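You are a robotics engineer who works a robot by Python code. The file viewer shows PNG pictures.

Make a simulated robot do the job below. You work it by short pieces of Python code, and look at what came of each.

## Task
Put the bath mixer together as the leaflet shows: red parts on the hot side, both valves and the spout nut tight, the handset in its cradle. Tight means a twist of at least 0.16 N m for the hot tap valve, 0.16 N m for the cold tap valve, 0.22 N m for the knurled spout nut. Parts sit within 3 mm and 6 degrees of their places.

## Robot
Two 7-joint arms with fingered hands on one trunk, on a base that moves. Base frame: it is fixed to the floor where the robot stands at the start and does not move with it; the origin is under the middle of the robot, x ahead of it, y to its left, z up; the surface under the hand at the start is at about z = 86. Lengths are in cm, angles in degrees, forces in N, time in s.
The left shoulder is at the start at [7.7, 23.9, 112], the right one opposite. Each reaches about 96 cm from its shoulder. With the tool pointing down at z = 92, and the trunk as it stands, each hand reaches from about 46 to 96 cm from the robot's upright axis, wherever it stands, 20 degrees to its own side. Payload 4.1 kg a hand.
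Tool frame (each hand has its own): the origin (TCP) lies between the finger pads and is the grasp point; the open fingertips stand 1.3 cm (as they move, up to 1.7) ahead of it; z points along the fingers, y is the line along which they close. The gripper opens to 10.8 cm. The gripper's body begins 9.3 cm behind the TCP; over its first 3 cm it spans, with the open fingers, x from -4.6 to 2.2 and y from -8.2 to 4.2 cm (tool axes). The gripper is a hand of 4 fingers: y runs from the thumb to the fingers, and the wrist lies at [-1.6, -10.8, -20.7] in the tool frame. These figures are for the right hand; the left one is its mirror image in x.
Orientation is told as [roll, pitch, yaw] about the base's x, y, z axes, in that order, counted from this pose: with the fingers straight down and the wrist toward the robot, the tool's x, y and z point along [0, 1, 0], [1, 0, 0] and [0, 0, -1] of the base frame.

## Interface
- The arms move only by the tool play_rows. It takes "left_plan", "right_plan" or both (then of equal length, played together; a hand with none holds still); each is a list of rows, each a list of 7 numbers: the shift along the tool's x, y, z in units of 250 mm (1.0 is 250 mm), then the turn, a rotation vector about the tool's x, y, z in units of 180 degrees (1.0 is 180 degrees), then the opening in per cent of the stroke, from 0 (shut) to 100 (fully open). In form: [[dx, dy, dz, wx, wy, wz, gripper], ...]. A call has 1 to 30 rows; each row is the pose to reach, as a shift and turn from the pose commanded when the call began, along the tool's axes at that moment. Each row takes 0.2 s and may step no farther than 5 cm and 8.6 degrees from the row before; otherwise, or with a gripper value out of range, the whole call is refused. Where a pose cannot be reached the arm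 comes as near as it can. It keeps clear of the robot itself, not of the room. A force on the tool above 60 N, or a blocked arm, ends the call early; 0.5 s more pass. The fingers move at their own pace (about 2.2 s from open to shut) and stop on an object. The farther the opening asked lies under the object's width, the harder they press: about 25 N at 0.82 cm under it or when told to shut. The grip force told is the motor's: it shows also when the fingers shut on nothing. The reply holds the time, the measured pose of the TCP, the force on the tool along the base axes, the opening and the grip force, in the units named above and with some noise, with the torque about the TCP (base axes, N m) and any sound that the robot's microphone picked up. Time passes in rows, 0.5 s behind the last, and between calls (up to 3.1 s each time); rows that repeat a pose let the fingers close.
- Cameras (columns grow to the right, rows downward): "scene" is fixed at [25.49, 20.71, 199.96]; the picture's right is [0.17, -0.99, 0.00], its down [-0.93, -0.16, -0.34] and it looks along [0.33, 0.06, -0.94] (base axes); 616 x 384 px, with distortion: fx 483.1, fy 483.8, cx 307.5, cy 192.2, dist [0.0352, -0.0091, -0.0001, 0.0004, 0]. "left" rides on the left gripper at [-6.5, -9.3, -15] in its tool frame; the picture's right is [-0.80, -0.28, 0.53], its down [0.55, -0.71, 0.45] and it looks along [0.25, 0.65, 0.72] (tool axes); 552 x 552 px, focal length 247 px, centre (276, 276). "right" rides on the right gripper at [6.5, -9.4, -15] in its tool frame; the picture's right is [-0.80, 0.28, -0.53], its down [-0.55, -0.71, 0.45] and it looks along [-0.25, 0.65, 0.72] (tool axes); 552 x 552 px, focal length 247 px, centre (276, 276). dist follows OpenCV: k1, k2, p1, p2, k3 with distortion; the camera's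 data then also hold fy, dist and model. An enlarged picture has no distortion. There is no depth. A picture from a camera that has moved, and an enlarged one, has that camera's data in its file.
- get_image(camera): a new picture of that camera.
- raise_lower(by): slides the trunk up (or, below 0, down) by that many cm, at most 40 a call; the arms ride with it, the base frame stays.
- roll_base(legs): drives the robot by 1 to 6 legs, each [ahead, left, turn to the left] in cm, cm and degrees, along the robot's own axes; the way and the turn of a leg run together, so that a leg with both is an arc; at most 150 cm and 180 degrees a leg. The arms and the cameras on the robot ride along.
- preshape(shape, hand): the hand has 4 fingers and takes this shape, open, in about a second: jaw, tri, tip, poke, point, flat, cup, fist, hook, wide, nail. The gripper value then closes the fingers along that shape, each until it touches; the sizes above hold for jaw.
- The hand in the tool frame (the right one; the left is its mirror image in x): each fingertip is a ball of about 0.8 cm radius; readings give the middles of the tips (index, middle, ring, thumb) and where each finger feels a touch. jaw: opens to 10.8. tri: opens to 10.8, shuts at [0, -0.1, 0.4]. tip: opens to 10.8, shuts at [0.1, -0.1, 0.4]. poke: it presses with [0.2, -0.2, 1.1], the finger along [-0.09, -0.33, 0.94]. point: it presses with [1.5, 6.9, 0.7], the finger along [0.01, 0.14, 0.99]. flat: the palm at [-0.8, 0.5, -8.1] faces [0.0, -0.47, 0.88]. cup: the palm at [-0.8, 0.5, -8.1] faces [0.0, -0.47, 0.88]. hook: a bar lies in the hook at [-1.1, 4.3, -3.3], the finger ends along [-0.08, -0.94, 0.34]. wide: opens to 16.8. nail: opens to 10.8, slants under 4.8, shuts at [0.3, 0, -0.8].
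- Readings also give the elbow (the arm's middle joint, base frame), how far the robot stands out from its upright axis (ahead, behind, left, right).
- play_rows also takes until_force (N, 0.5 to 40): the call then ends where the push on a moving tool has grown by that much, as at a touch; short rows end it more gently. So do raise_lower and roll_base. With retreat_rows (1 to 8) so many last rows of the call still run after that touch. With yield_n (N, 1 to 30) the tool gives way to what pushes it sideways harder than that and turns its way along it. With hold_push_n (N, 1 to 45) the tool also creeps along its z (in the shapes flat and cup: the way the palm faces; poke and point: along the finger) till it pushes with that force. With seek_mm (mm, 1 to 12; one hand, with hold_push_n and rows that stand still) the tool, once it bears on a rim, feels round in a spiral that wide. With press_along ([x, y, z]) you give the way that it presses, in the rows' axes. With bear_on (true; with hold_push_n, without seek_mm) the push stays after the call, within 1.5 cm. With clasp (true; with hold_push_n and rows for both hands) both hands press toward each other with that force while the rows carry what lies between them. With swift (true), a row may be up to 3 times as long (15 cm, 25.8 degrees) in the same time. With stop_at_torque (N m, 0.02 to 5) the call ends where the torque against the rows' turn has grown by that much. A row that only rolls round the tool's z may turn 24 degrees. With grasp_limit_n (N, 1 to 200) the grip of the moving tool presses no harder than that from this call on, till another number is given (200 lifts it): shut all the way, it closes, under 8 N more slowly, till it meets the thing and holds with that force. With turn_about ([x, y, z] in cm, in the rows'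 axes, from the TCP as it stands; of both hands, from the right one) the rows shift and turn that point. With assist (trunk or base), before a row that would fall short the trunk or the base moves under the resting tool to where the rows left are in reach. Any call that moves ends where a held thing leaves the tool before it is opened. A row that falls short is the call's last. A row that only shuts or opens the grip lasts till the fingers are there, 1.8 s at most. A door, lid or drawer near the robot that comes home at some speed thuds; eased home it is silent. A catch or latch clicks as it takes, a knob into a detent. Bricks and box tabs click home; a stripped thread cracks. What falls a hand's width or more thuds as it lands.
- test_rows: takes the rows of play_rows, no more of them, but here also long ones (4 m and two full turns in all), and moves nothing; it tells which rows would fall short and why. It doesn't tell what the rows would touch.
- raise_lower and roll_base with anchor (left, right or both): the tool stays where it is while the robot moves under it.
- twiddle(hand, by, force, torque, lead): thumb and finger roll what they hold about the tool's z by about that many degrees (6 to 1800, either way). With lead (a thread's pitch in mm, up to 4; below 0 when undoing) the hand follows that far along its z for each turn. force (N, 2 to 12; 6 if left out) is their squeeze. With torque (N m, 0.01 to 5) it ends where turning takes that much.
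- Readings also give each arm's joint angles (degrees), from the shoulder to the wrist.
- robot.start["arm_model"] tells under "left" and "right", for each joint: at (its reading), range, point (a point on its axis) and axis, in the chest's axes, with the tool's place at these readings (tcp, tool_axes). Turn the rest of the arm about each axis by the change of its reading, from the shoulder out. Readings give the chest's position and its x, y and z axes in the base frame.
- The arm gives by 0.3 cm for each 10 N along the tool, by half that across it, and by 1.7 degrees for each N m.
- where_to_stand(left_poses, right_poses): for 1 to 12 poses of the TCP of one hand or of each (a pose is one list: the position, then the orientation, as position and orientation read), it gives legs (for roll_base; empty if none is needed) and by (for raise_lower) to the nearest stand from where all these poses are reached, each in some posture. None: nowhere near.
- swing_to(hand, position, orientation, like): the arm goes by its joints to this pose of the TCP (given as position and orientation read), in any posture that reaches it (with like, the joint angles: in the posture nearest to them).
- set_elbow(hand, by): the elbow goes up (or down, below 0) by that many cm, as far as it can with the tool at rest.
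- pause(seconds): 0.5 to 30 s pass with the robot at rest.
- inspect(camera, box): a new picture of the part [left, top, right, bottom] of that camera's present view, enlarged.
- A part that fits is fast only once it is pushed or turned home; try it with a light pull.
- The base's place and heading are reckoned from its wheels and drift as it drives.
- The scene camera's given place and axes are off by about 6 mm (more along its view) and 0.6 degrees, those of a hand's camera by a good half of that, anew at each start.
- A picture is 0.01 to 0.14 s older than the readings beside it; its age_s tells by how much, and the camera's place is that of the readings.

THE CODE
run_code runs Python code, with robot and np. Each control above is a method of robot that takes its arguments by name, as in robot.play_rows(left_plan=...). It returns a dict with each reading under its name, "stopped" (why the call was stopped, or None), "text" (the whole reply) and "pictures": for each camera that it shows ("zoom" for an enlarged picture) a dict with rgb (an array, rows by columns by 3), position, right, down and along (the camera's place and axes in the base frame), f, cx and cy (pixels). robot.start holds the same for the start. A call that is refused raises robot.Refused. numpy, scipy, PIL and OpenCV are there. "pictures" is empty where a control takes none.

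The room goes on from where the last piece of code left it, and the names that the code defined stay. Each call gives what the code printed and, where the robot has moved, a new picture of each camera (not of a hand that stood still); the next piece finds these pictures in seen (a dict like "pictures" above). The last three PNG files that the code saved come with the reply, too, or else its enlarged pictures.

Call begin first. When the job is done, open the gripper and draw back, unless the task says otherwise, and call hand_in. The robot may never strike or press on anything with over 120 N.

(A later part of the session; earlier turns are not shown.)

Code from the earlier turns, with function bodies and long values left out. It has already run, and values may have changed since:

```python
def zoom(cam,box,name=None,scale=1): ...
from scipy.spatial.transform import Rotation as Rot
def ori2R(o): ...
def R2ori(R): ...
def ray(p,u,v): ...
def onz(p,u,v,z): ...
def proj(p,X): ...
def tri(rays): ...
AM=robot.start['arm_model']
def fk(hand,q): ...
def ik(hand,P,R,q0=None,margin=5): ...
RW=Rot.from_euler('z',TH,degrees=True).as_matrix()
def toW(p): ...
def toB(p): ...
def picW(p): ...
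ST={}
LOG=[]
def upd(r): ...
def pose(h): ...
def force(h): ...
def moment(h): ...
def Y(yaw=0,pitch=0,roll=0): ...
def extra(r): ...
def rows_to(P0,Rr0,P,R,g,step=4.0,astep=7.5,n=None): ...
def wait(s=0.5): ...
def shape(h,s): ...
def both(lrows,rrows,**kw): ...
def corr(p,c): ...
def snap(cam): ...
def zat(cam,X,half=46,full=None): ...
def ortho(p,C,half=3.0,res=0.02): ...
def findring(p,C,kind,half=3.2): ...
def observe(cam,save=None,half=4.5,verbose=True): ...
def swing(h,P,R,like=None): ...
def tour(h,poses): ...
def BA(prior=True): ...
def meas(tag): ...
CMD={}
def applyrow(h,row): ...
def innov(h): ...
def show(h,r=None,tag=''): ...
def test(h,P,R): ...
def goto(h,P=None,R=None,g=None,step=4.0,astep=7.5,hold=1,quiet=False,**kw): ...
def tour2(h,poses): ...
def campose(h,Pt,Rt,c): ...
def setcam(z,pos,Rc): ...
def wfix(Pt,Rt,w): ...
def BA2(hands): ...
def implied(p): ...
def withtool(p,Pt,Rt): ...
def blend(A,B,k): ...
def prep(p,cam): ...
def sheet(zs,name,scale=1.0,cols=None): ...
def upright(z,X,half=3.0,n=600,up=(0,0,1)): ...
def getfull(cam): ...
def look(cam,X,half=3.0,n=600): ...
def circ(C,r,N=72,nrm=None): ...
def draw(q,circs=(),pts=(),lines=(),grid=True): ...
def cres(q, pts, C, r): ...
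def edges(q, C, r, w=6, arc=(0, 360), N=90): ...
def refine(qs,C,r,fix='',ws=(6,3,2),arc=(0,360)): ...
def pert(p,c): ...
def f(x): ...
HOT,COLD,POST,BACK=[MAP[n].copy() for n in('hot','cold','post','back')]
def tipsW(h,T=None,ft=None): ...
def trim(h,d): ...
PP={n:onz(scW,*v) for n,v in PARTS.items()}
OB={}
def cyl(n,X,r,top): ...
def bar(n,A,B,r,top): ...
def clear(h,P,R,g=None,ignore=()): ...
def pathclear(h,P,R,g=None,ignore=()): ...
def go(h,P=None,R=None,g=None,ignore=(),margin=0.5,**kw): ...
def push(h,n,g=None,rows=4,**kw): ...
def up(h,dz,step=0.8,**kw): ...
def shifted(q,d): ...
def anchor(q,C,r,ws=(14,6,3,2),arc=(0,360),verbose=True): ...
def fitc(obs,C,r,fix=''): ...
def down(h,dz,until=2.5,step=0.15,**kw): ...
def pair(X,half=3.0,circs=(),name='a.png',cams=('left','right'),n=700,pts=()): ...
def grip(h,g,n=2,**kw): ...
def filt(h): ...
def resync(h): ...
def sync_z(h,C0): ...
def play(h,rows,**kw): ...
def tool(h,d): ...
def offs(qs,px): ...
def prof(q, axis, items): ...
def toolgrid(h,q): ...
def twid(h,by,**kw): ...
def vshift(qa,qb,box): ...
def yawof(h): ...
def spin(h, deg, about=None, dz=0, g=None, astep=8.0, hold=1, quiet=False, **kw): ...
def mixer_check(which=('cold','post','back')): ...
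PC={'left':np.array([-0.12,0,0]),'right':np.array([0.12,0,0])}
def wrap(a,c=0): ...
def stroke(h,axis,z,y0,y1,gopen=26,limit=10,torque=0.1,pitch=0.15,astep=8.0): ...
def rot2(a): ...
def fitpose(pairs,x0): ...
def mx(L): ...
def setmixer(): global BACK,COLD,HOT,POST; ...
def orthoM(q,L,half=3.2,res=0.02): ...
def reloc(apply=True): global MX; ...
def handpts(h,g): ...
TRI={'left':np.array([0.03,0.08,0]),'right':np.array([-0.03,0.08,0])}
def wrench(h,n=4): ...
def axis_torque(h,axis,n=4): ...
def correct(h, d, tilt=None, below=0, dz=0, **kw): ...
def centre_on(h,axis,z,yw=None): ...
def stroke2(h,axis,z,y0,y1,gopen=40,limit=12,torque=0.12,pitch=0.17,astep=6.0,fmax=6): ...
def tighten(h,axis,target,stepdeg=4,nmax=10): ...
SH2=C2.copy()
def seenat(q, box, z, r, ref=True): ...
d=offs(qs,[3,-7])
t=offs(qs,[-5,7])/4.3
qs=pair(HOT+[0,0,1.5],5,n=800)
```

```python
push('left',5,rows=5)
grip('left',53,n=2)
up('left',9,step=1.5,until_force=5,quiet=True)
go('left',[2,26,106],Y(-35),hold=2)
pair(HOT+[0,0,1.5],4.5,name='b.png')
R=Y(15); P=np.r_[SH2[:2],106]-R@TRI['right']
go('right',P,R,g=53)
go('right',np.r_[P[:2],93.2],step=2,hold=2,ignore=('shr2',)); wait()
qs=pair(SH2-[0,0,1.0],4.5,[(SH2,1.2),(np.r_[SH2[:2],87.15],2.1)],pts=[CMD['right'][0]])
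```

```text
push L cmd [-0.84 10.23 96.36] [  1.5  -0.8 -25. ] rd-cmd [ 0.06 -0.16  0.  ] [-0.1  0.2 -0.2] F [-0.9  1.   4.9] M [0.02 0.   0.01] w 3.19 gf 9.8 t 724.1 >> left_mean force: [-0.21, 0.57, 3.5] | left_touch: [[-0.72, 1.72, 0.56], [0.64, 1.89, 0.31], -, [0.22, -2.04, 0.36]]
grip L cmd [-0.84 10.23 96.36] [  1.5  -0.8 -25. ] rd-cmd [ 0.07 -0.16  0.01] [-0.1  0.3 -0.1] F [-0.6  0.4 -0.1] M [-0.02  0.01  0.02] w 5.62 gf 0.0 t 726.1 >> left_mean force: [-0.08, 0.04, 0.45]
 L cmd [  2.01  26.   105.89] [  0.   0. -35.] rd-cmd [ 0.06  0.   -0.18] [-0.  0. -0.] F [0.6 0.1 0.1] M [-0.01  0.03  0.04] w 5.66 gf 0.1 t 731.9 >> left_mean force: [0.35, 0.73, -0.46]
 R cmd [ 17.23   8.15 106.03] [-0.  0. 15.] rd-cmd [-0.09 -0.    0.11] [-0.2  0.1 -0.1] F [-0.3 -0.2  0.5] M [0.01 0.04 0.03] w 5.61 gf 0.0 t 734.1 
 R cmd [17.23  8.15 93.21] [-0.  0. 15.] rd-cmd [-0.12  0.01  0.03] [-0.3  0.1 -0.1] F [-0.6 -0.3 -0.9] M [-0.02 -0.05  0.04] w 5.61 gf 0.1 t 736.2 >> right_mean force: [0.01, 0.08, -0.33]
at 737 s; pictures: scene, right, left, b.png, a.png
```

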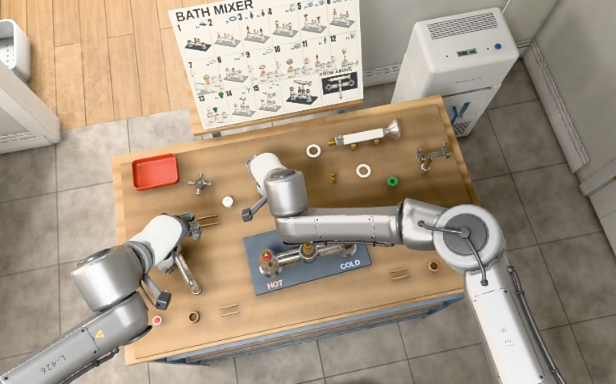

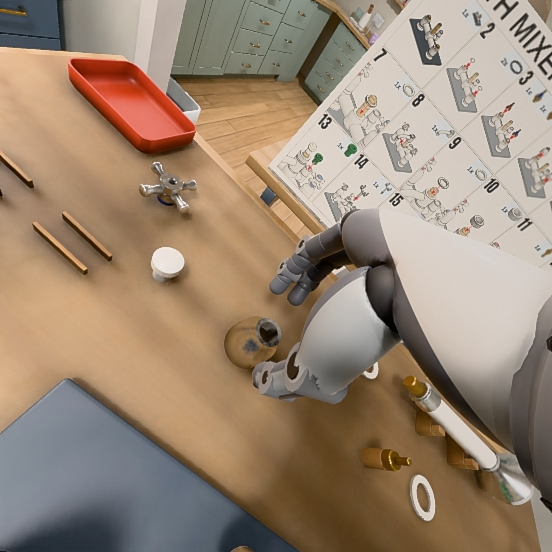

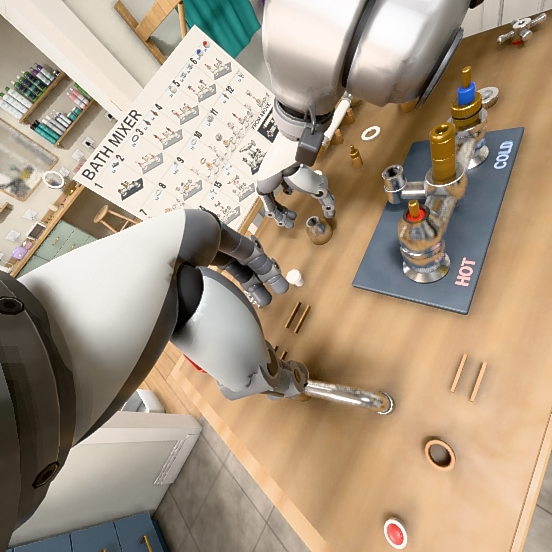

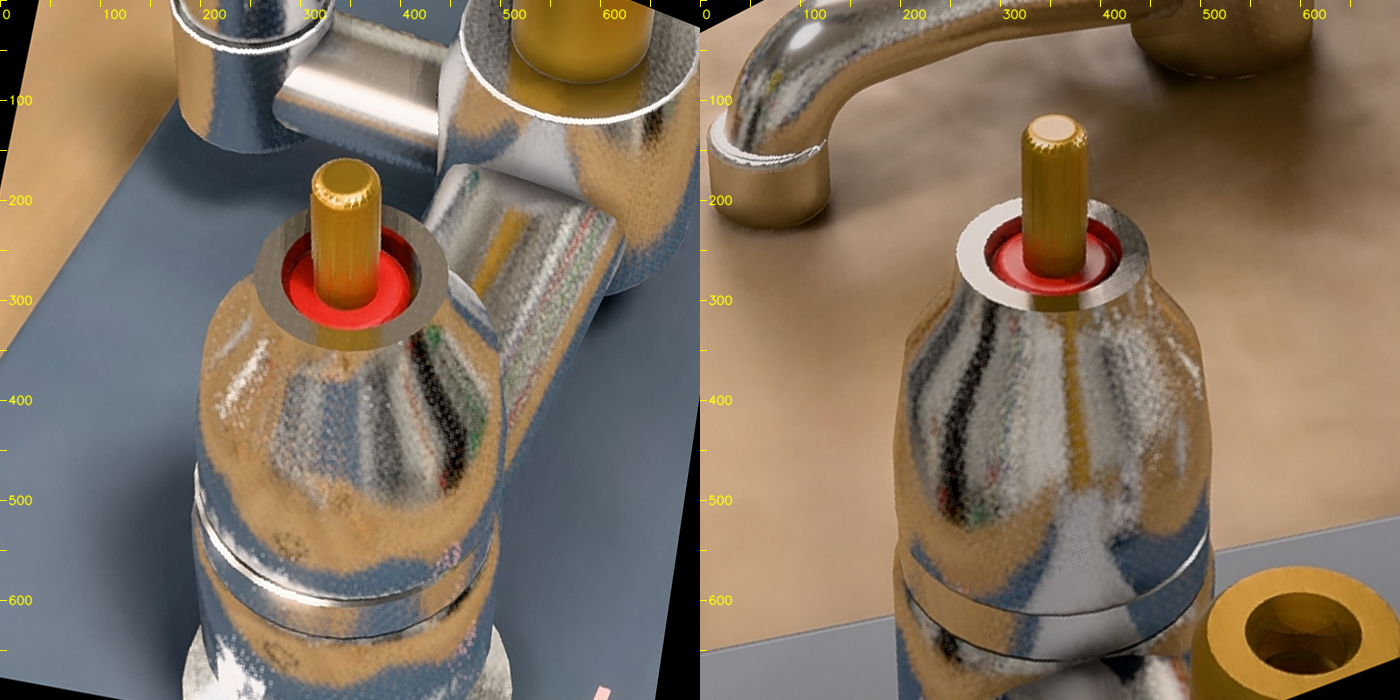

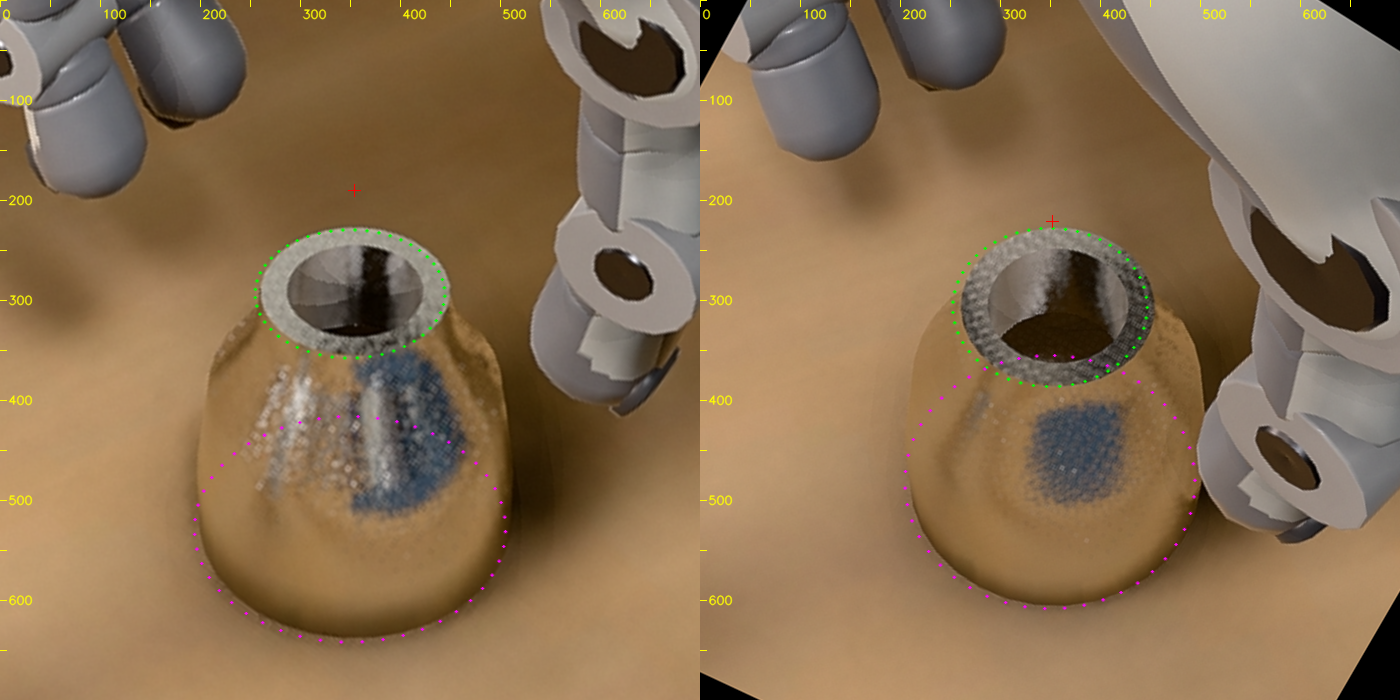

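```python
SH2=seenat(qs[1],(261,454,228,387),91.42,1.2)
print(toW(ST['right_elbow']))
centre_on('right',SH2,92.5)
down('right',3.65,step=0.4)
qw=look('left',CMD['right'][0]+tool('right',[0,-10,-16]),13,800); sheet([draw(qw)],'b.png')
grip('right',0,n=3,grasp_limit_n=10)
up('right',3,step=0.6,hold=1,until_force=8)
del OB['shr2']
up('right',107-CMD['right'][0][2],step=1.5,quiet=True)
go('right',np.r_[COLD[:2],107]-Y(25)@TRI['right'],Y(25),step=2.0,astep=4)
goto('right',CMD['right'][0]-[0,0,4.0],step=0.8,hold=2)
go('left',[4,17.5,107],Y(-55),hold=2); wait()
qs=pair(COLD+[0,0,5.0],6,n=800)
```

```text
seen [17.32  8.   91.46] r 1.196 res 0.0031
[-11.26 -23.53 123.99]
down R cmd [17.25  8.03 88.83] [-0.  0. 15.] rd-cmd [ 0.07  0.1  -0.12] [-0.3  0.1 -0.1] F [-0.5  0.5  0.1] M [-0.01 -0.04  0.01] w 5.61 gf 0.0 t 739.9 >> right_mean force: [0.1, 0.31, -0.67]
grip R cmd [17.25  8.03 88.83] [-0.  0. 15.] rd-cmd [ 0.08  0.07 -0.09] [-0.3  0.1 -0.1] F [0.1 0.3 0.6] M [-0.01  0.   -0.01] w 3.32 gf 7.0 t 741.8 >> right_mean force: [-0.08, -0.11, 0.18] | right_touch: [[0.79, 1.71, 0.47], [-0.85, 1.59, 0.53], -, [-0.06, -2.06, 0.31]]
 R cmd [17.26  8.04 91.83] [-0.  0. 15.] rd-cmd [0.04 0.05 0.02] [-0.3  0.1 -0.1] F [ 0.2 -0.3 -1.3] M [-0.02  0.02  0.  ] w 3.1 gf 6.8 t 743.7 >> right_touch: [[0.83, 1.71, 0.46], [-0.81, 1.6, 0.46], -, [-0.17, -2.11, 0.39]]
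 R cmd [  0.22  -7.68 107.  ] [ 0.  0. 25.] rd-cmd [0.02 0.03 0.  ] [0.2 0.2 0.1] F [ 0.1 -0.1 -0.8] M [-0.02 -0.02  0.  ] w 3.27 gf 7.3 t 750.1 >> right_touch: [[0.81, 1.69, 0.38], [-0.68, 1.68, 0.52], -, [-0.07, -2.15, 0.31]]
 R cmd [  0.2   -7.68 103.  ] [ 0.  0. 25.] rd-cmd [-0.11  0.04  0.02] [0.2 0.2 0.1] F [-0.2 -0.6 -0.2] M [ 0.01 -0.03 -0.04] w 3.27 gf 7.1 t 752.0 >> right_mean force: [0.08, 0.17, -0.44] | right_touch: [[0.75, 1.67, 0.44], [-0.67, 1.56, 0.44], -, [-0.17, -1.99, 0.27]]
 L cmd [  4.    17.5  106.99] [ -0.  -0. -55.] rd-cmd [-0.04 -0.03 -0.01] [-0.1 -0.1 -0.1] F [-0.1  0.3 -0.1] M [ 0.01 -0.    0.03] w 5.66 gf 0.2 t 753.5 >> left_mean force: [-0.15, -0.19, -0.35] | right_touch: [[0.87, 1.68, 0.42], [-0.71, 1.69, 0.56], -, [-0.07, -2.14, 0.26]]
at 754 s; pictures: scene, right, left, b.png, a.png
```

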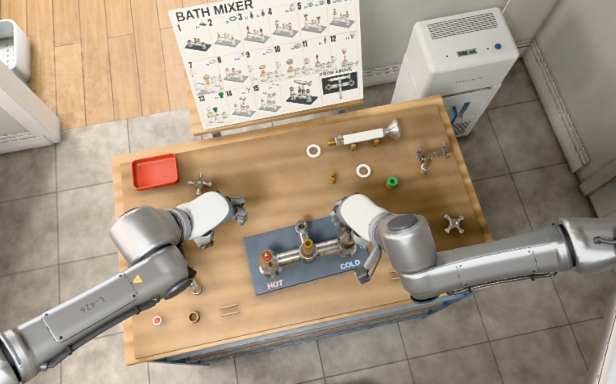

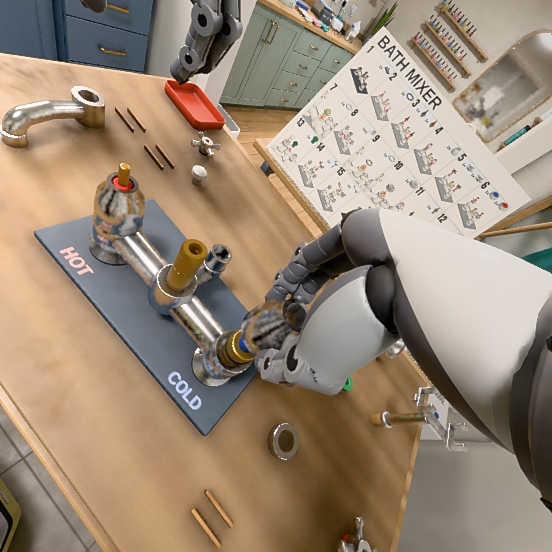

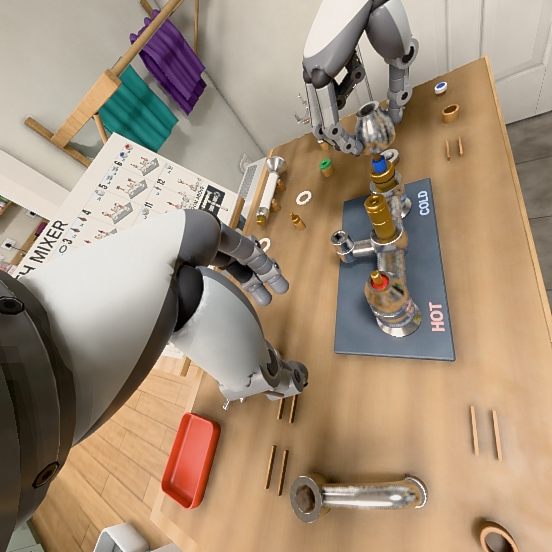

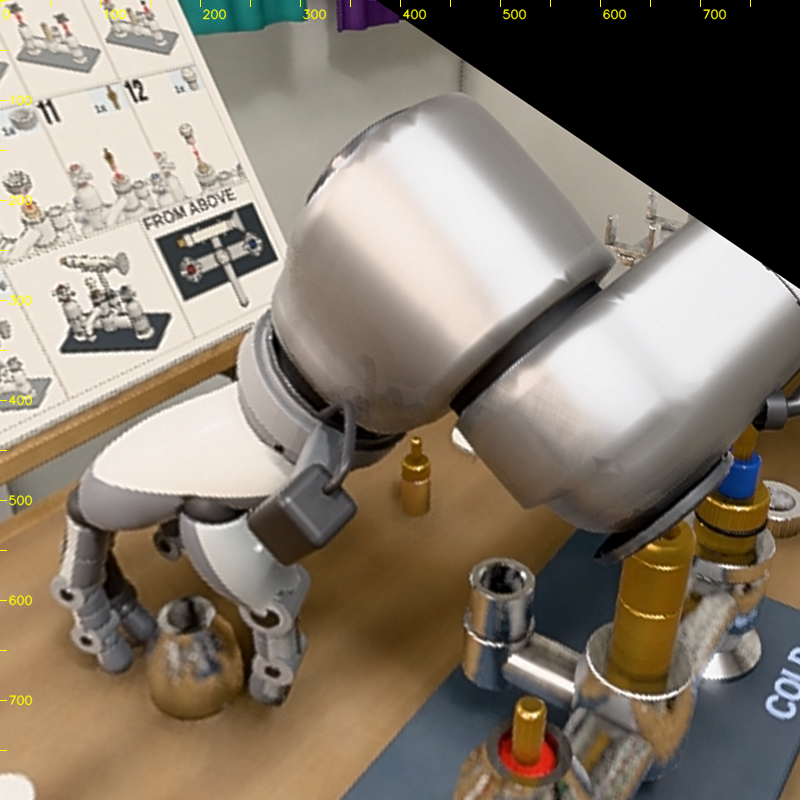

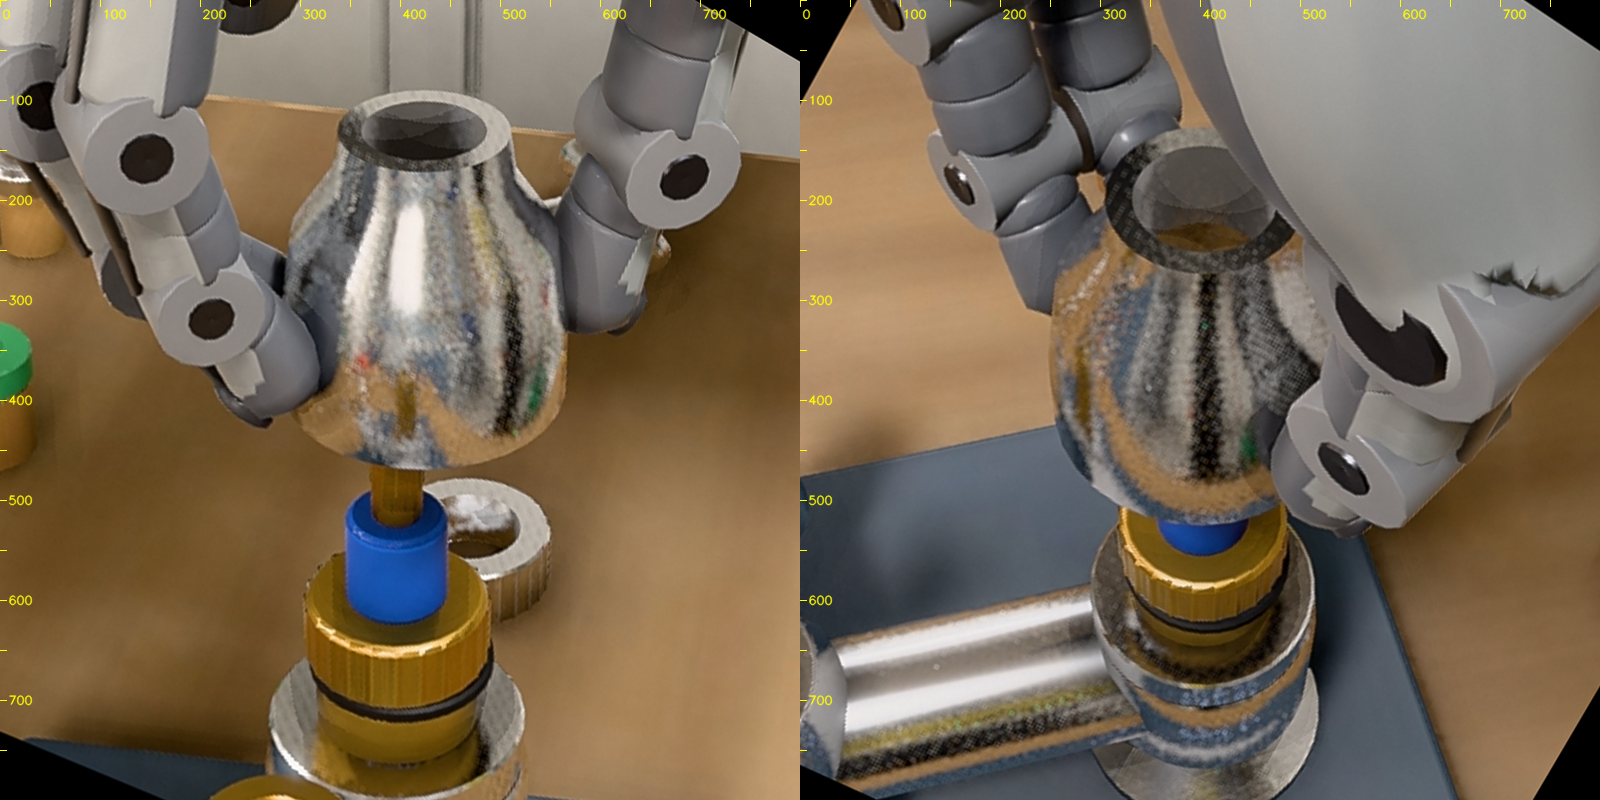

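```python
d=offs(qs,[26,-5]); print(d)
correct('right',d,dz=-0.5)
down('right',3.3,step=0.3,until=3)
qs=pair(COLD+[0,0,2.0],5,n=800)
def armpts(h,rec):
    q=rec[h+'_joint angles']; m=AM[h]; R=np.eye(3); t=np.zeros(3); pts=[];ax=[]
    Cp=np.array(rec['chest position']); Ca=np.array(rec['chest axes']).T
    for i in range(7):
        a=np.array(m['axis'][i]); a/=np.linalg.norm(a); p=np.array(m['point'][i])
        pts.append(toW(Cp+Ca@(R@p+t))); ax.append(RW.T@Ca@R@a)
        Ri=Rot.from_rotvec(a*np.radians(q[i]-m['at'][i])).as_matrix(); t=R@(p-Ri@p)+t; R=R@Ri
    return pts,ax
rec=[l for l in LOG if abs(l['time_s']-739.9)<0.06][0]
pts,ax=armpts('right',rec)
for p,a in zip(pts,ax): print(p,a)
L=[(pts[5]-ax[5]*14,pts[5]+ax[5]*14),(pts[4],pts[5]),(pts[5],pts[6])]
sheet([draw(qw,[(pts[5]+ax[5]*s,4.5,ax[5]) for s in(-12,-8,-4,0,4,8,12)],lines=L)],'b.png')
```

```text
[-0.44  0.16  0.  ]
 R cmd [  0.64  -7.83 102.5 ] [ 0.  0. 25.] rd-cmd [ 0.07 -0.01 -0.04] [0.2 0.2 0.1] F [ 1.2  0.8 -1.1] M [-0.01 -0.01  0.  ] w 3.27 gf 6.6 t 755.5 >> right_mean force: [-0.14, -0.04, -0.73] | right_touch: [[0.78, 1.69, 0.45], [-0.72, 1.59, 0.53], -, [-0.11, -2.09, 0.31]]
down R cmd [ 0.64 -7.83 99.21] [ 0.1  0.  25. ] rd-cmd [-0.    0.01  0.08] [0.2 0.2 0.1] F [ 0.1 -0.6 -0.3] M [-0.    0.02 -0.01] w 3.27 gf 6.0 t 758.6 >> right_mean force: [-0.17, 0.12, -0.49] | right_touch: [[0.85, 1.67, 0.41], [-0.67, 1.61, 0.56], -, [-0.12, -2.06, 0.38]]
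[-51.82 -16.4  125.07] [ 0.   -0.96  0.3 ]
[-49.65 -23.2  126.85] [-0.14 -0.29 -0.95]
[-38.27 -23.97 125.41] [ 0.99 -0.07 -0.13]
[-11.72 -22.95 120.69] [0.14 0.43 0.89]
[ -5.46 -15.18 115.98] [ 0.31  0.84 -0.45]
[  6.8    3.71 109.72] [0.81 0.02 0.59]
[ 10.01   4.56 105.33] [ 0.58  0.15 -0.8 ]
at 759 s; pictures: scene, right, a.png, b.png
```

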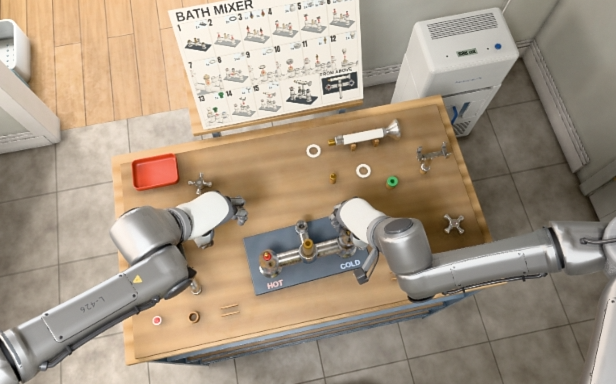

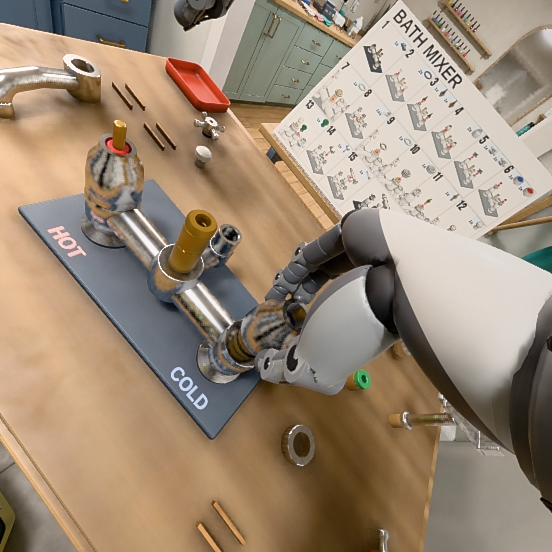

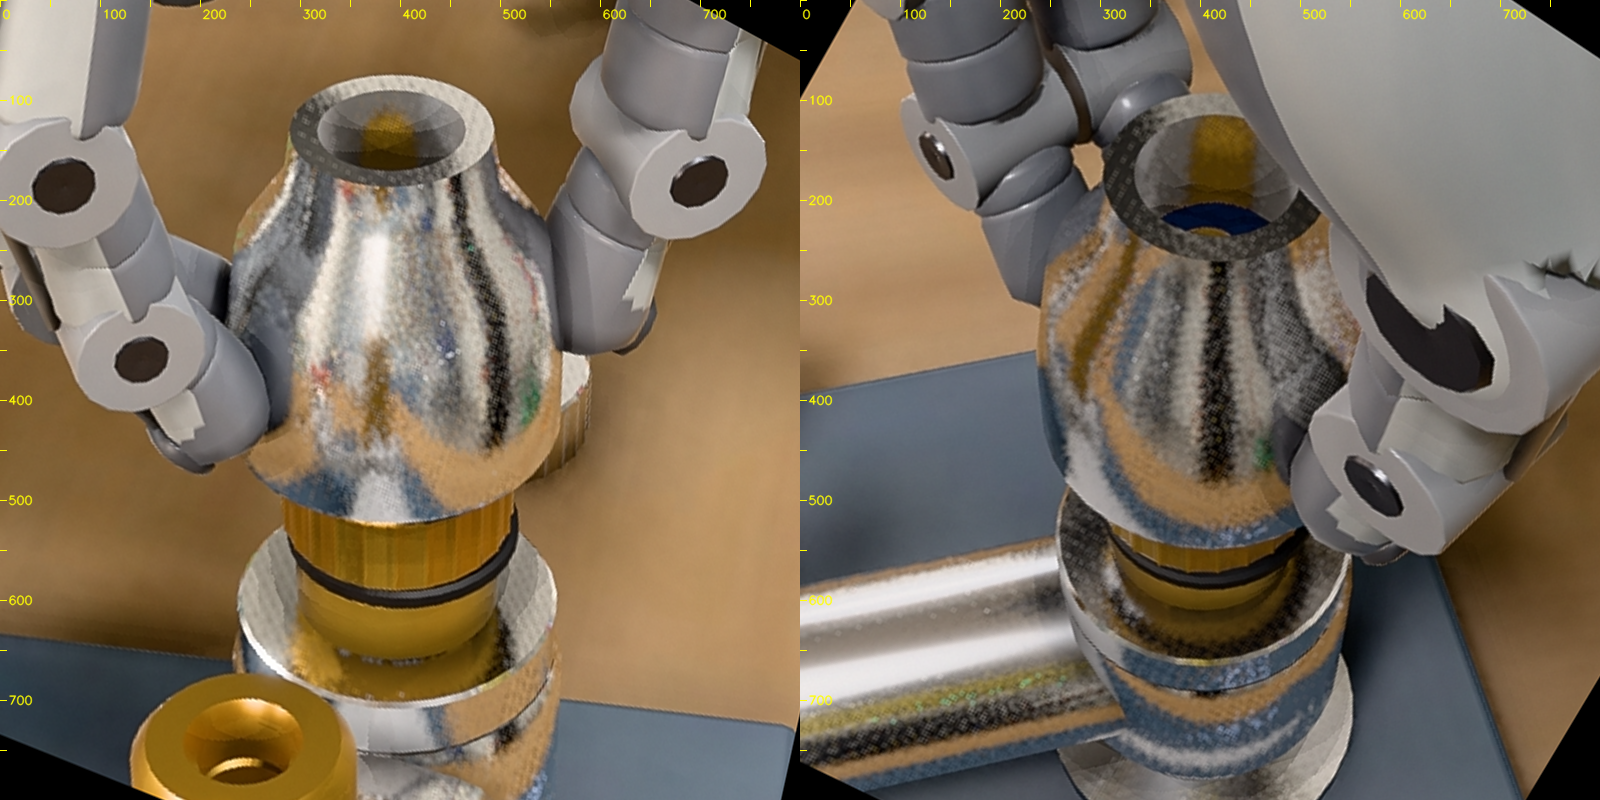

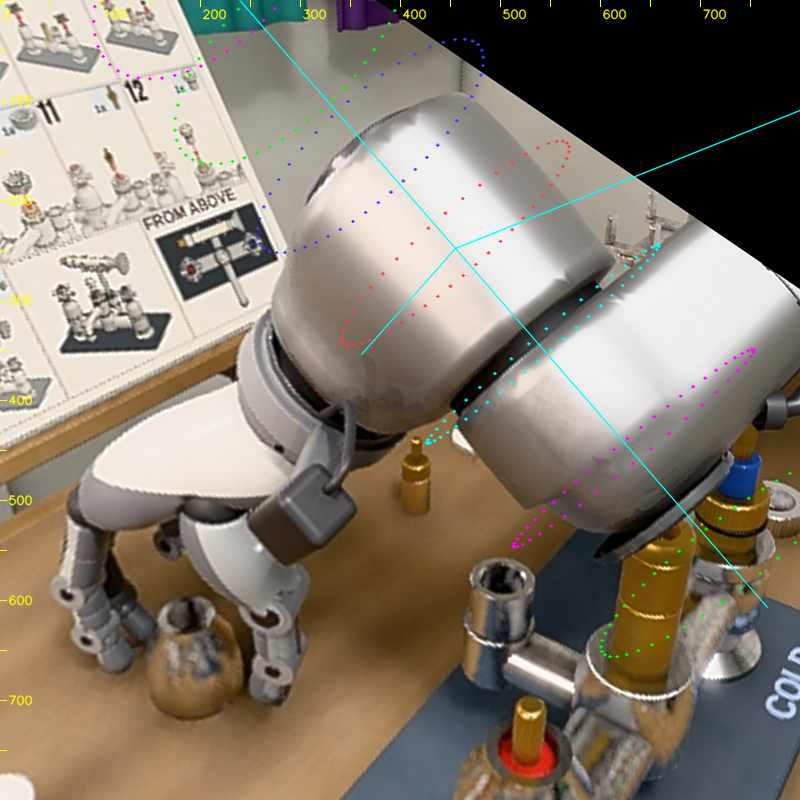

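```python
def armspheres(h,rec):
    pts,ax=armpts(h,rec); o=ax[5]*(1 if h=='left' else -1); S=[]
    for s,r in((-1.5,4.0),(1,4.0),(5.5,3.8),(7.3,3.6)): S.append((pts[5]+o*s,r,'housing'))
    for X in circ(pts[5]+o*10.2,2.4,10,o): S.append((X,0.5,'disc'))
    A=pts[5]+o*7; B=pts[4]+o*2
    for t in np.linspace(0,1,7): S.append((A*(1-t)+B*t,4.0+0.8*t,'forearm'))
    for t in np.linspace(0,1,4): S.append((pts[4]*(1-t)+pts[3]*t,6.0,'elbow'))
    return np.array([s[0] for s in S]),np.array([s[1] for s in S]),[s[2] for s in S]
def obdist(Xw,r,tag,ignore=()):
    out=[]
    for n,L in OB.items():
        if n in ignore: continue
        best=(99,'')
        for c,rad,top in L:
            dh=np.maximum(np.linalg.norm(Xw[:,:2]-c,axis=1)-rad,0); dv=np.maximum(Xw[:,2]-top,0)
            d=np.hypot(dh,dv)-r; i=np.argmin(d)
            if d[i]<best[0]: best=(round(float(d[i]),2),tag[i])
        out.append((best[0],n,best[1]))
    return sorted(out)[:2]
def armclear(h,dz=0,rec=None):
    X,r,tag=armspheres(h,rec or ST); return obdist(X+[0,0,dz],r,tag)
def predict(h,P,R,q0=None):
    # joint angles for a pose, nearest to the present ones
    Cp=np.array(ST['chest position']); Ca=np.array(ST['chest axes']).T
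    q=np.array(ST[h+'_joint angles'] if q0 is None else q0,float); rg=np.array(AM[h]['range'])
    P0,Rr0,_=fk(h,q); Pc=Ca.T@(toB(P)-Cp); Rc=Ca.T@RW@R
    for t in np.linspace(0.1,1,10):
        Pt,Rt=blend((P0,Rr0),(Pc,Rc),t)
        for it in range(3 if t<1 else 8):
            p,r,_=fk(h,q); e=np.r_[Pt-p,Rot.from_matrix(Rt@r.T).as_rotvec()*20]; J=np.zeros((6,7))
            for j in range(7):
                dq=np.zeros(7); dq[j]=0.2; p2,r2,_=fk(h,q+dq); J[:,j]=np.r_[p2-p,Rot.from_matrix(r2@r.T).as_rotvec()*20]/0.2
            q=np.clip(q+J.T@np.linalg.solve(J@J.T+1e-4*np.eye(6),e),rg[:,0],rg[:,1])
    rec=dict(ST); rec[h+'_joint angles']=q; return rec,np.linalg.norm(e)
print('at the pick',armclear('right',rec=rec),'now',armclear('right',-3.2))
_down=down
def down(h,dz,**kw):
    c=armclear(h,-dz)[0]
    if c[0]<1.2: raise RuntimeError(f'arm clearance {c}')
    return _down(h,dz,**kw)
_go=go
def go(h,P=None,R=None,g=None,**kw):
    P=CMD[h][0].copy() if P is None else np.array(P,float); R=CMD[h][1].copy() if R is None else R
    if min(P[2],CMD[h][0][2])<102:
        rec,e=predict(h,P,R); c=armclear(h,rec=rec)[0]
        if c[0]<1.5: raise RuntimeError(f'arm clearance {c}')
    return _go(h,P,R,g,**kw)
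correct('right',offs(qs,[-5,6]),quiet=True)
down('right',3.4,step=0.15,until=3)
qs=pair(COLD+[0,0,1.5],5,n=800)
```

```text
at the pick [(0.79, 'post', 'disc'), (2.76, 'hot', 'disc')] now [(14.43, 'cold', 'housing'), (19.18, 'post', 'housing')]
down R cmd [ 0.55 -7.74 96.36] [ 0.1  0.  25. ] rd-cmd [-0.09 -0.06  0.  ] [0.2 0.2 0.1] F [ 0.3 -0.6  1.6] M [ 0.04 -0.05  0.03] w 3.22 gf 7.9 t 764.7 >> right_touch: [[0.79, 1.66, 0.53], [-0.67, 1.59, 0.48], -, [-0.15, -2.11, 0.26]] | stopped in row 22 (right hand): the force on the tool changed by as much as was asked; the commanded pose now lies on the row's line, as far along as the tool got
at 765 s; pictures: scene, right, a.png
```

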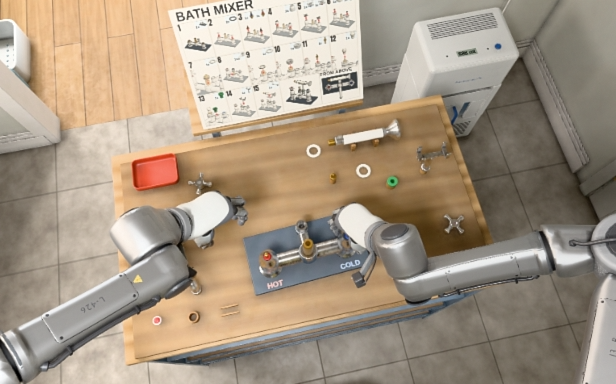

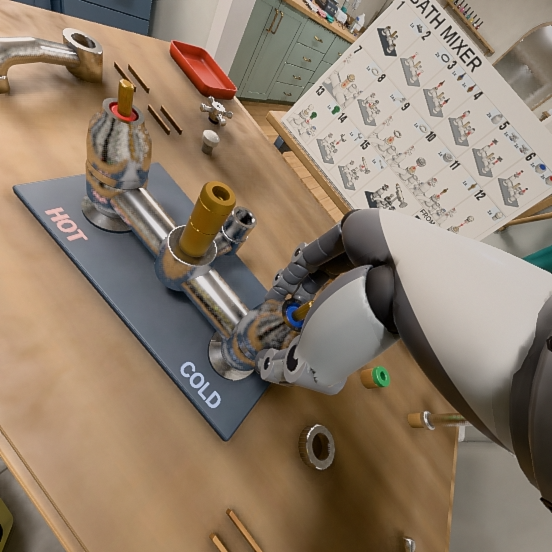

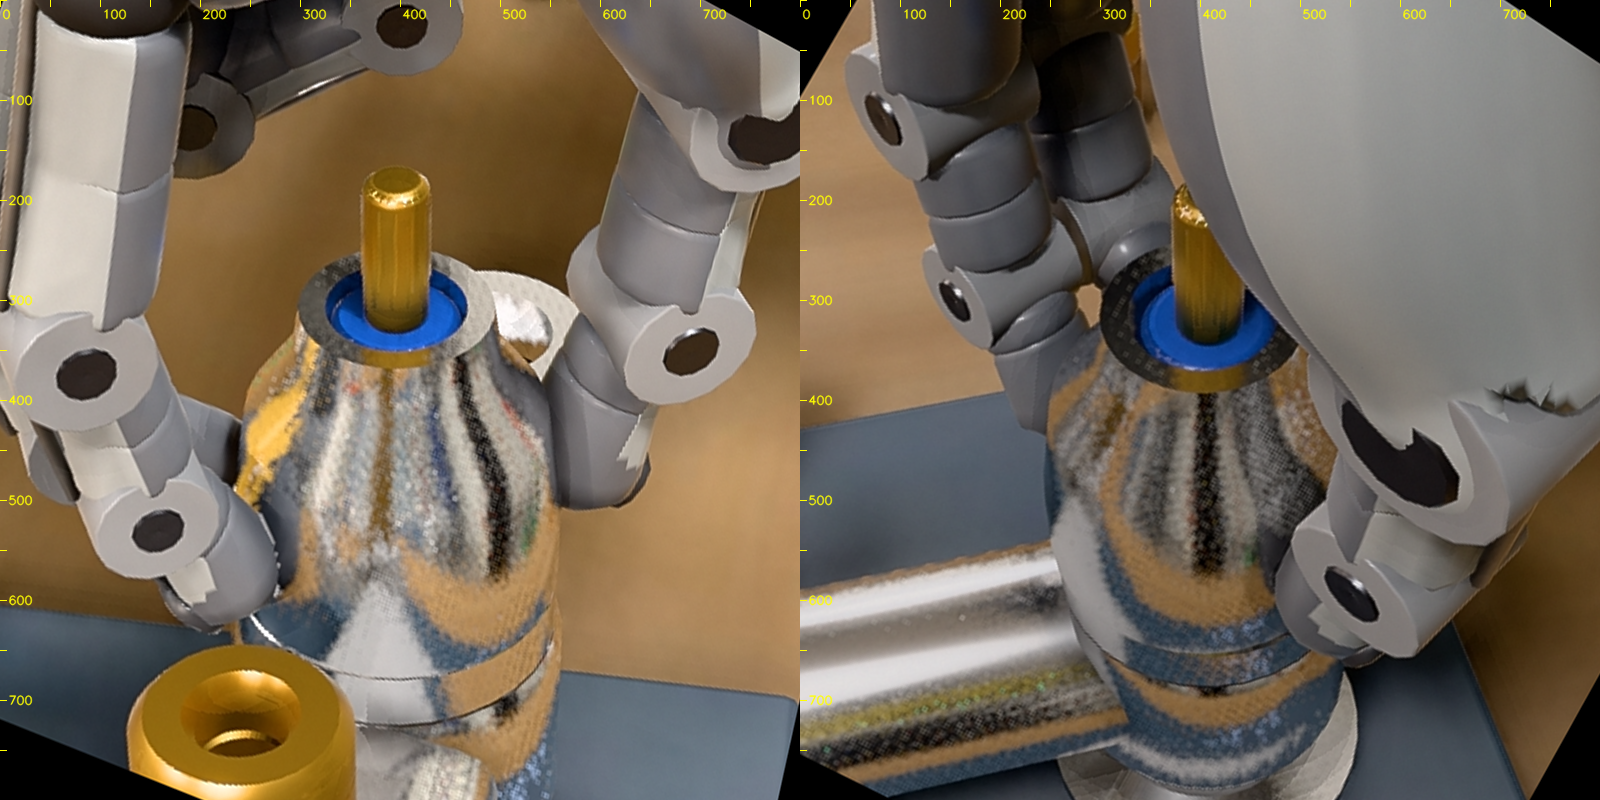

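```python
push('right',5,rows=5)
grip('right',53,n=2)
up('right',9,step=1.5,until_force=5,quiet=True)
go('right',[2,-30,102],Y(20),hold=2)
go('left',[20,27,102],Y(-20),hold=2); wait()
reloc()
V={}
for h,n in(('left','crossB'),('scene','crossB'),('right','crossB'),('right','crossR'),('scene','crossR'),('left','crossR')): V[h,n]=look(h,np.r_[PP[n][:2],89.3],3.5,500)
sheet([draw(v) for v in V.values()],'a.png',1,3)
```

```text
push R cmd [ 0.55 -7.74 96.31] [ 0.1  0.  25. ] rd-cmd [-0.12 -0.05  0.  ] [0.2 0.2 0.1] F [-0.9 -1.6  4.6] M [-0.01  0.01  0.  ] w 3.33 gf 10.4 t 766.2 >> right_mean force: [-0.29, -0.47, 3.42] | right_touch: [[0.75, 1.73, 0.42], [-0.72, 1.62, 0.48], -, [-0.08, -2.1, 0.29]]
grip R cmd [ 0.55 -7.74 96.31] [ 0.1  0.  25. ] rd-cmd [0.01 0.04 0.14] [0.2 0.2 0.1] F [-1.1  0.7  0.3] M [ 0.    0.   -0.02] w 5.67 gf 0.0 t 768.8 >> right_mean force: [0.17, -0.5, 0.08]
 R cmd [  2.   -29.98 101.99] [ 0. -0. 20.] rd-cmd [-0.    0.23 -0.02] [ 0.1 -0.1 -0.2] F [ 1.1 -1.1 -0.3] M [-0.03  0.   -0.03] w 5.68 gf 0.0 t 775.4 >> right_mean force: [0.09, 0.0, 0.02]
 L cmd [ 20.    26.98 101.99] [ -0.  -0. -20.] rd-cmd [ 0.03 -0.16 -0.05] [-0.3 -0.1 -0. ] F [0.4 0.5 0.6] M [ 0.01  0.01 -0.05] w 5.66 gf 0.0 t 777.3 >> left_mean force: [0.59, 0.52, -0.01]
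  mark H moved [0.001, -0.001] 1.0
  mark C moved [0.0, 0.001] 1.0
  mixer [-0.279, 1.306, 3.666]
at 778 s; pictures: scene, right, left, a.png
```

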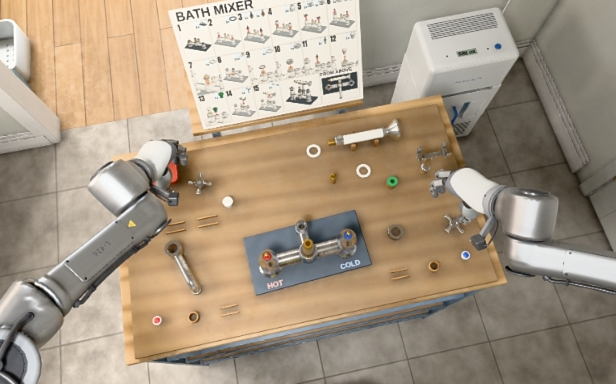

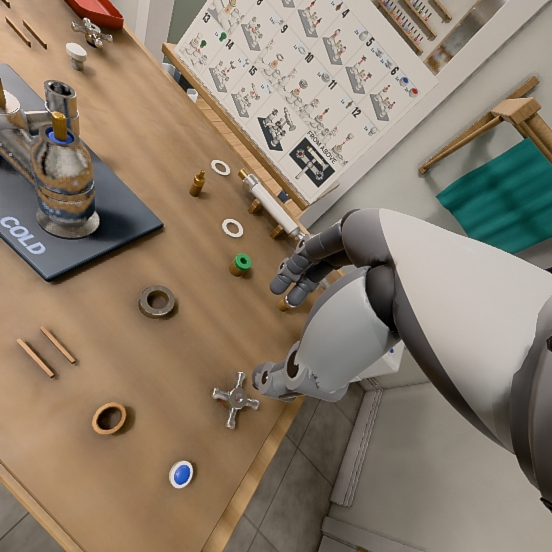

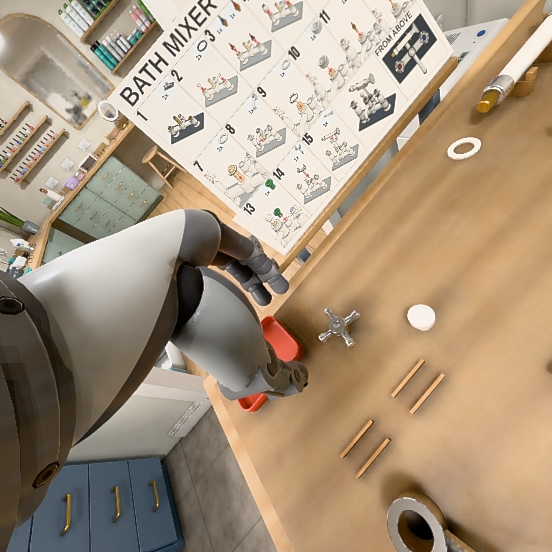

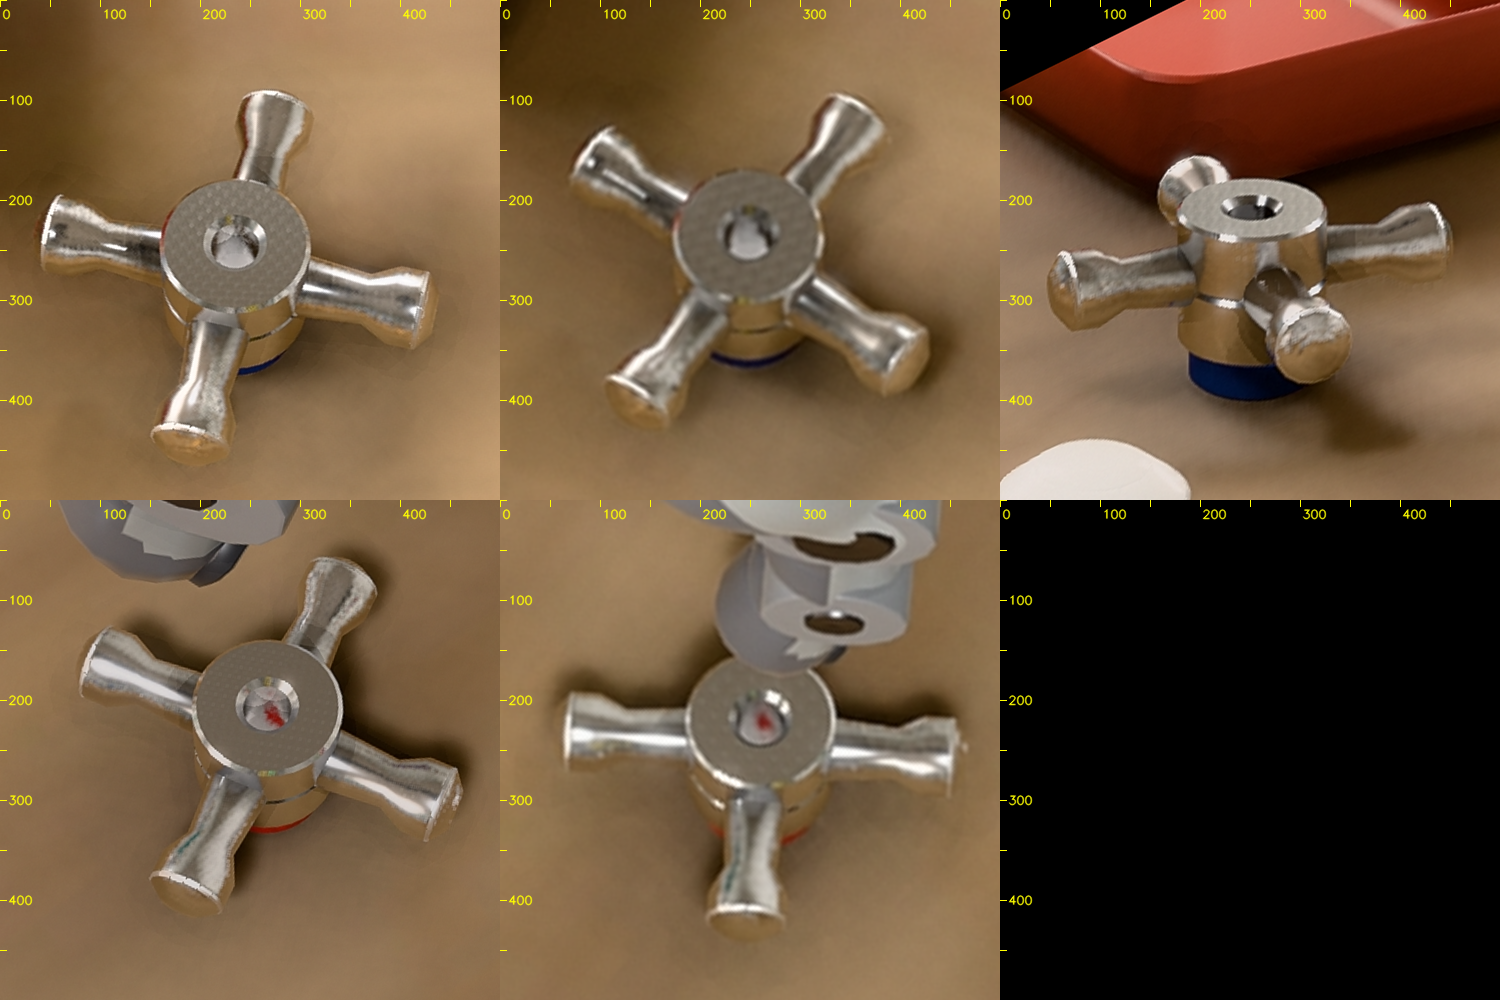

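```python
def boxpts(b): l,r,t,bb=b; return [(l,(t+bb)/2),(r,(t+bb)/2),((l+r)/2,t),((l+r)/2,bb)]
CB,r,e=fitc([(V['left','crossB'],boxpts((161,311,179,312))),(V['scene','crossB'],boxpts((173,324,170,308))),(V['right','crossB'],boxpts((178,327,178,242)))],np.r_[PP['crossB'][:2],89.8],1.03); print('crossB',CB,r,e)
prof(V['right','crossB'],CB,dict(top=(178,327,242),groove=(178,325,309),hubbot=(180,325,366),foot=(190,316,401)))
CR,r,e=fitc([(V['right','crossR'],boxpts((192,343,140,276))),(V['scene','crossR'],boxpts((185,336,152,289)))],np.r_[PP['crossR'][:2],CB[2]],1.03,fix='z'); print('crossR',CR,r,e)
def ang(q,a,b,z):
    A=onz(q,*a,z);B=onz(q,*b,z); d=A-B; return round(np.degrees(np.arctan2(d[1],d[0]))%90,1),round(np.linalg.norm(d),2)
za=CB[2]-0.6
print('B',ang(V['left','crossB'],(46,235),(430,310),za),ang(V['left','crossB'],(192,440),(275,100),za),ang(V['scene','crossB'],(88,152),(412,360),za),ang(V['scene','crossB'],(140,403),(358,112),za))
print('R',ang(V['right','crossR'],(88,158),(452,302),za),ang(V['right','crossR'],(187,390),(345,70),za),ang(V['scene','crossR'],(68,233),(457,256),za))
print(test('right',np.r_[HOT[:2],104],Y(48.7)).split('\n')[0],test('left',np.r_[COLD[:2],104],Y(-41.3)).split('\n')[0])
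```

```text
crossB [22.81 24.08 89.84] 1.0642064444556776 0.0794420189911377
   top z 89.89 r 1.039
   groove z 88.87 r 1.032
   hubbot z 87.99 r 1.023
   foot z 87.38 r 0.893
crossR [  0.63 -34.22  89.84] 1.0583882035196008 0.03994856772561195
B (np.float64(76.3), np.float64(5.49)) (np.float64(76.4), np.float64(5.41)) (np.float64(75.8), np.float64(5.56)) (np.float64(77.0), np.float64(5.44))
R (np.float64(31.0), np.float64(5.58)) (np.float64(30.1), np.float64(5.44)) (np.float64(30.2), np.float64(5.46))
every row is in reach every row is in reach
at 778 s; pictures: scene
```

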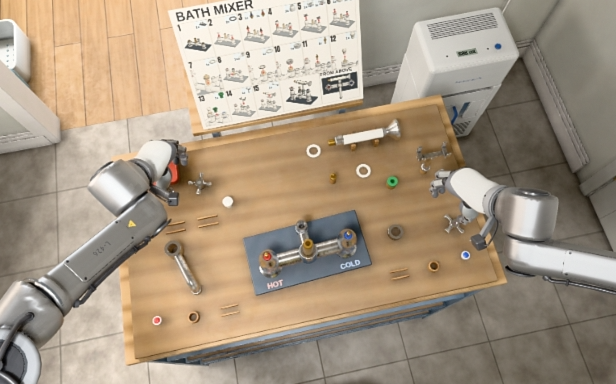

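```python
CR[2]=CB[2]=89.65
shape('right','tip'); grip('right',32,n=1)
go('left',[4,24,108],Y(-55),hold=1,quiet=True)
R=Y(-14.6); P=np.r_[CR[:2],102]-R@PC['right']
go('right',P,R,quiet=True)
go('right',np.r_[P[:2],91.8],step=2,hold=2,ignore=('crossR',)); wait()
q=look('right',CR,4,700); sheet([draw(q,[(CR,1.04)],pts=[CMD['right'][0]])],'a.png')
```

```text
grip R cmd [  2.   -29.98 101.99] [ 0. -0. 20.] rd-cmd [-0.19  0.07 -0.13] [ 0.1 -0.1 -0.2] F [-0.7  0.3  0.3] M [-0.02 -0.02  0.01] w 3.45 gf 0.1 t 780.8 >> right_mean force: [-0.15, -0.23, 0.16]
 R cmd [  0.59 -34.34  91.78] [  0.1   0.  -14.6] rd-cmd [-0.07  0.03 -0.05] [0.3 0.  0. ] F [-0.6 -0.3 -0.1] M [-0.02 -0.06 -0.01] w 3.51 gf 0.2 t 785.6 >> right_mean force: [0.38, 0.21, 0.03]
at 786 s; pictures: scene, right, left, a.png
```

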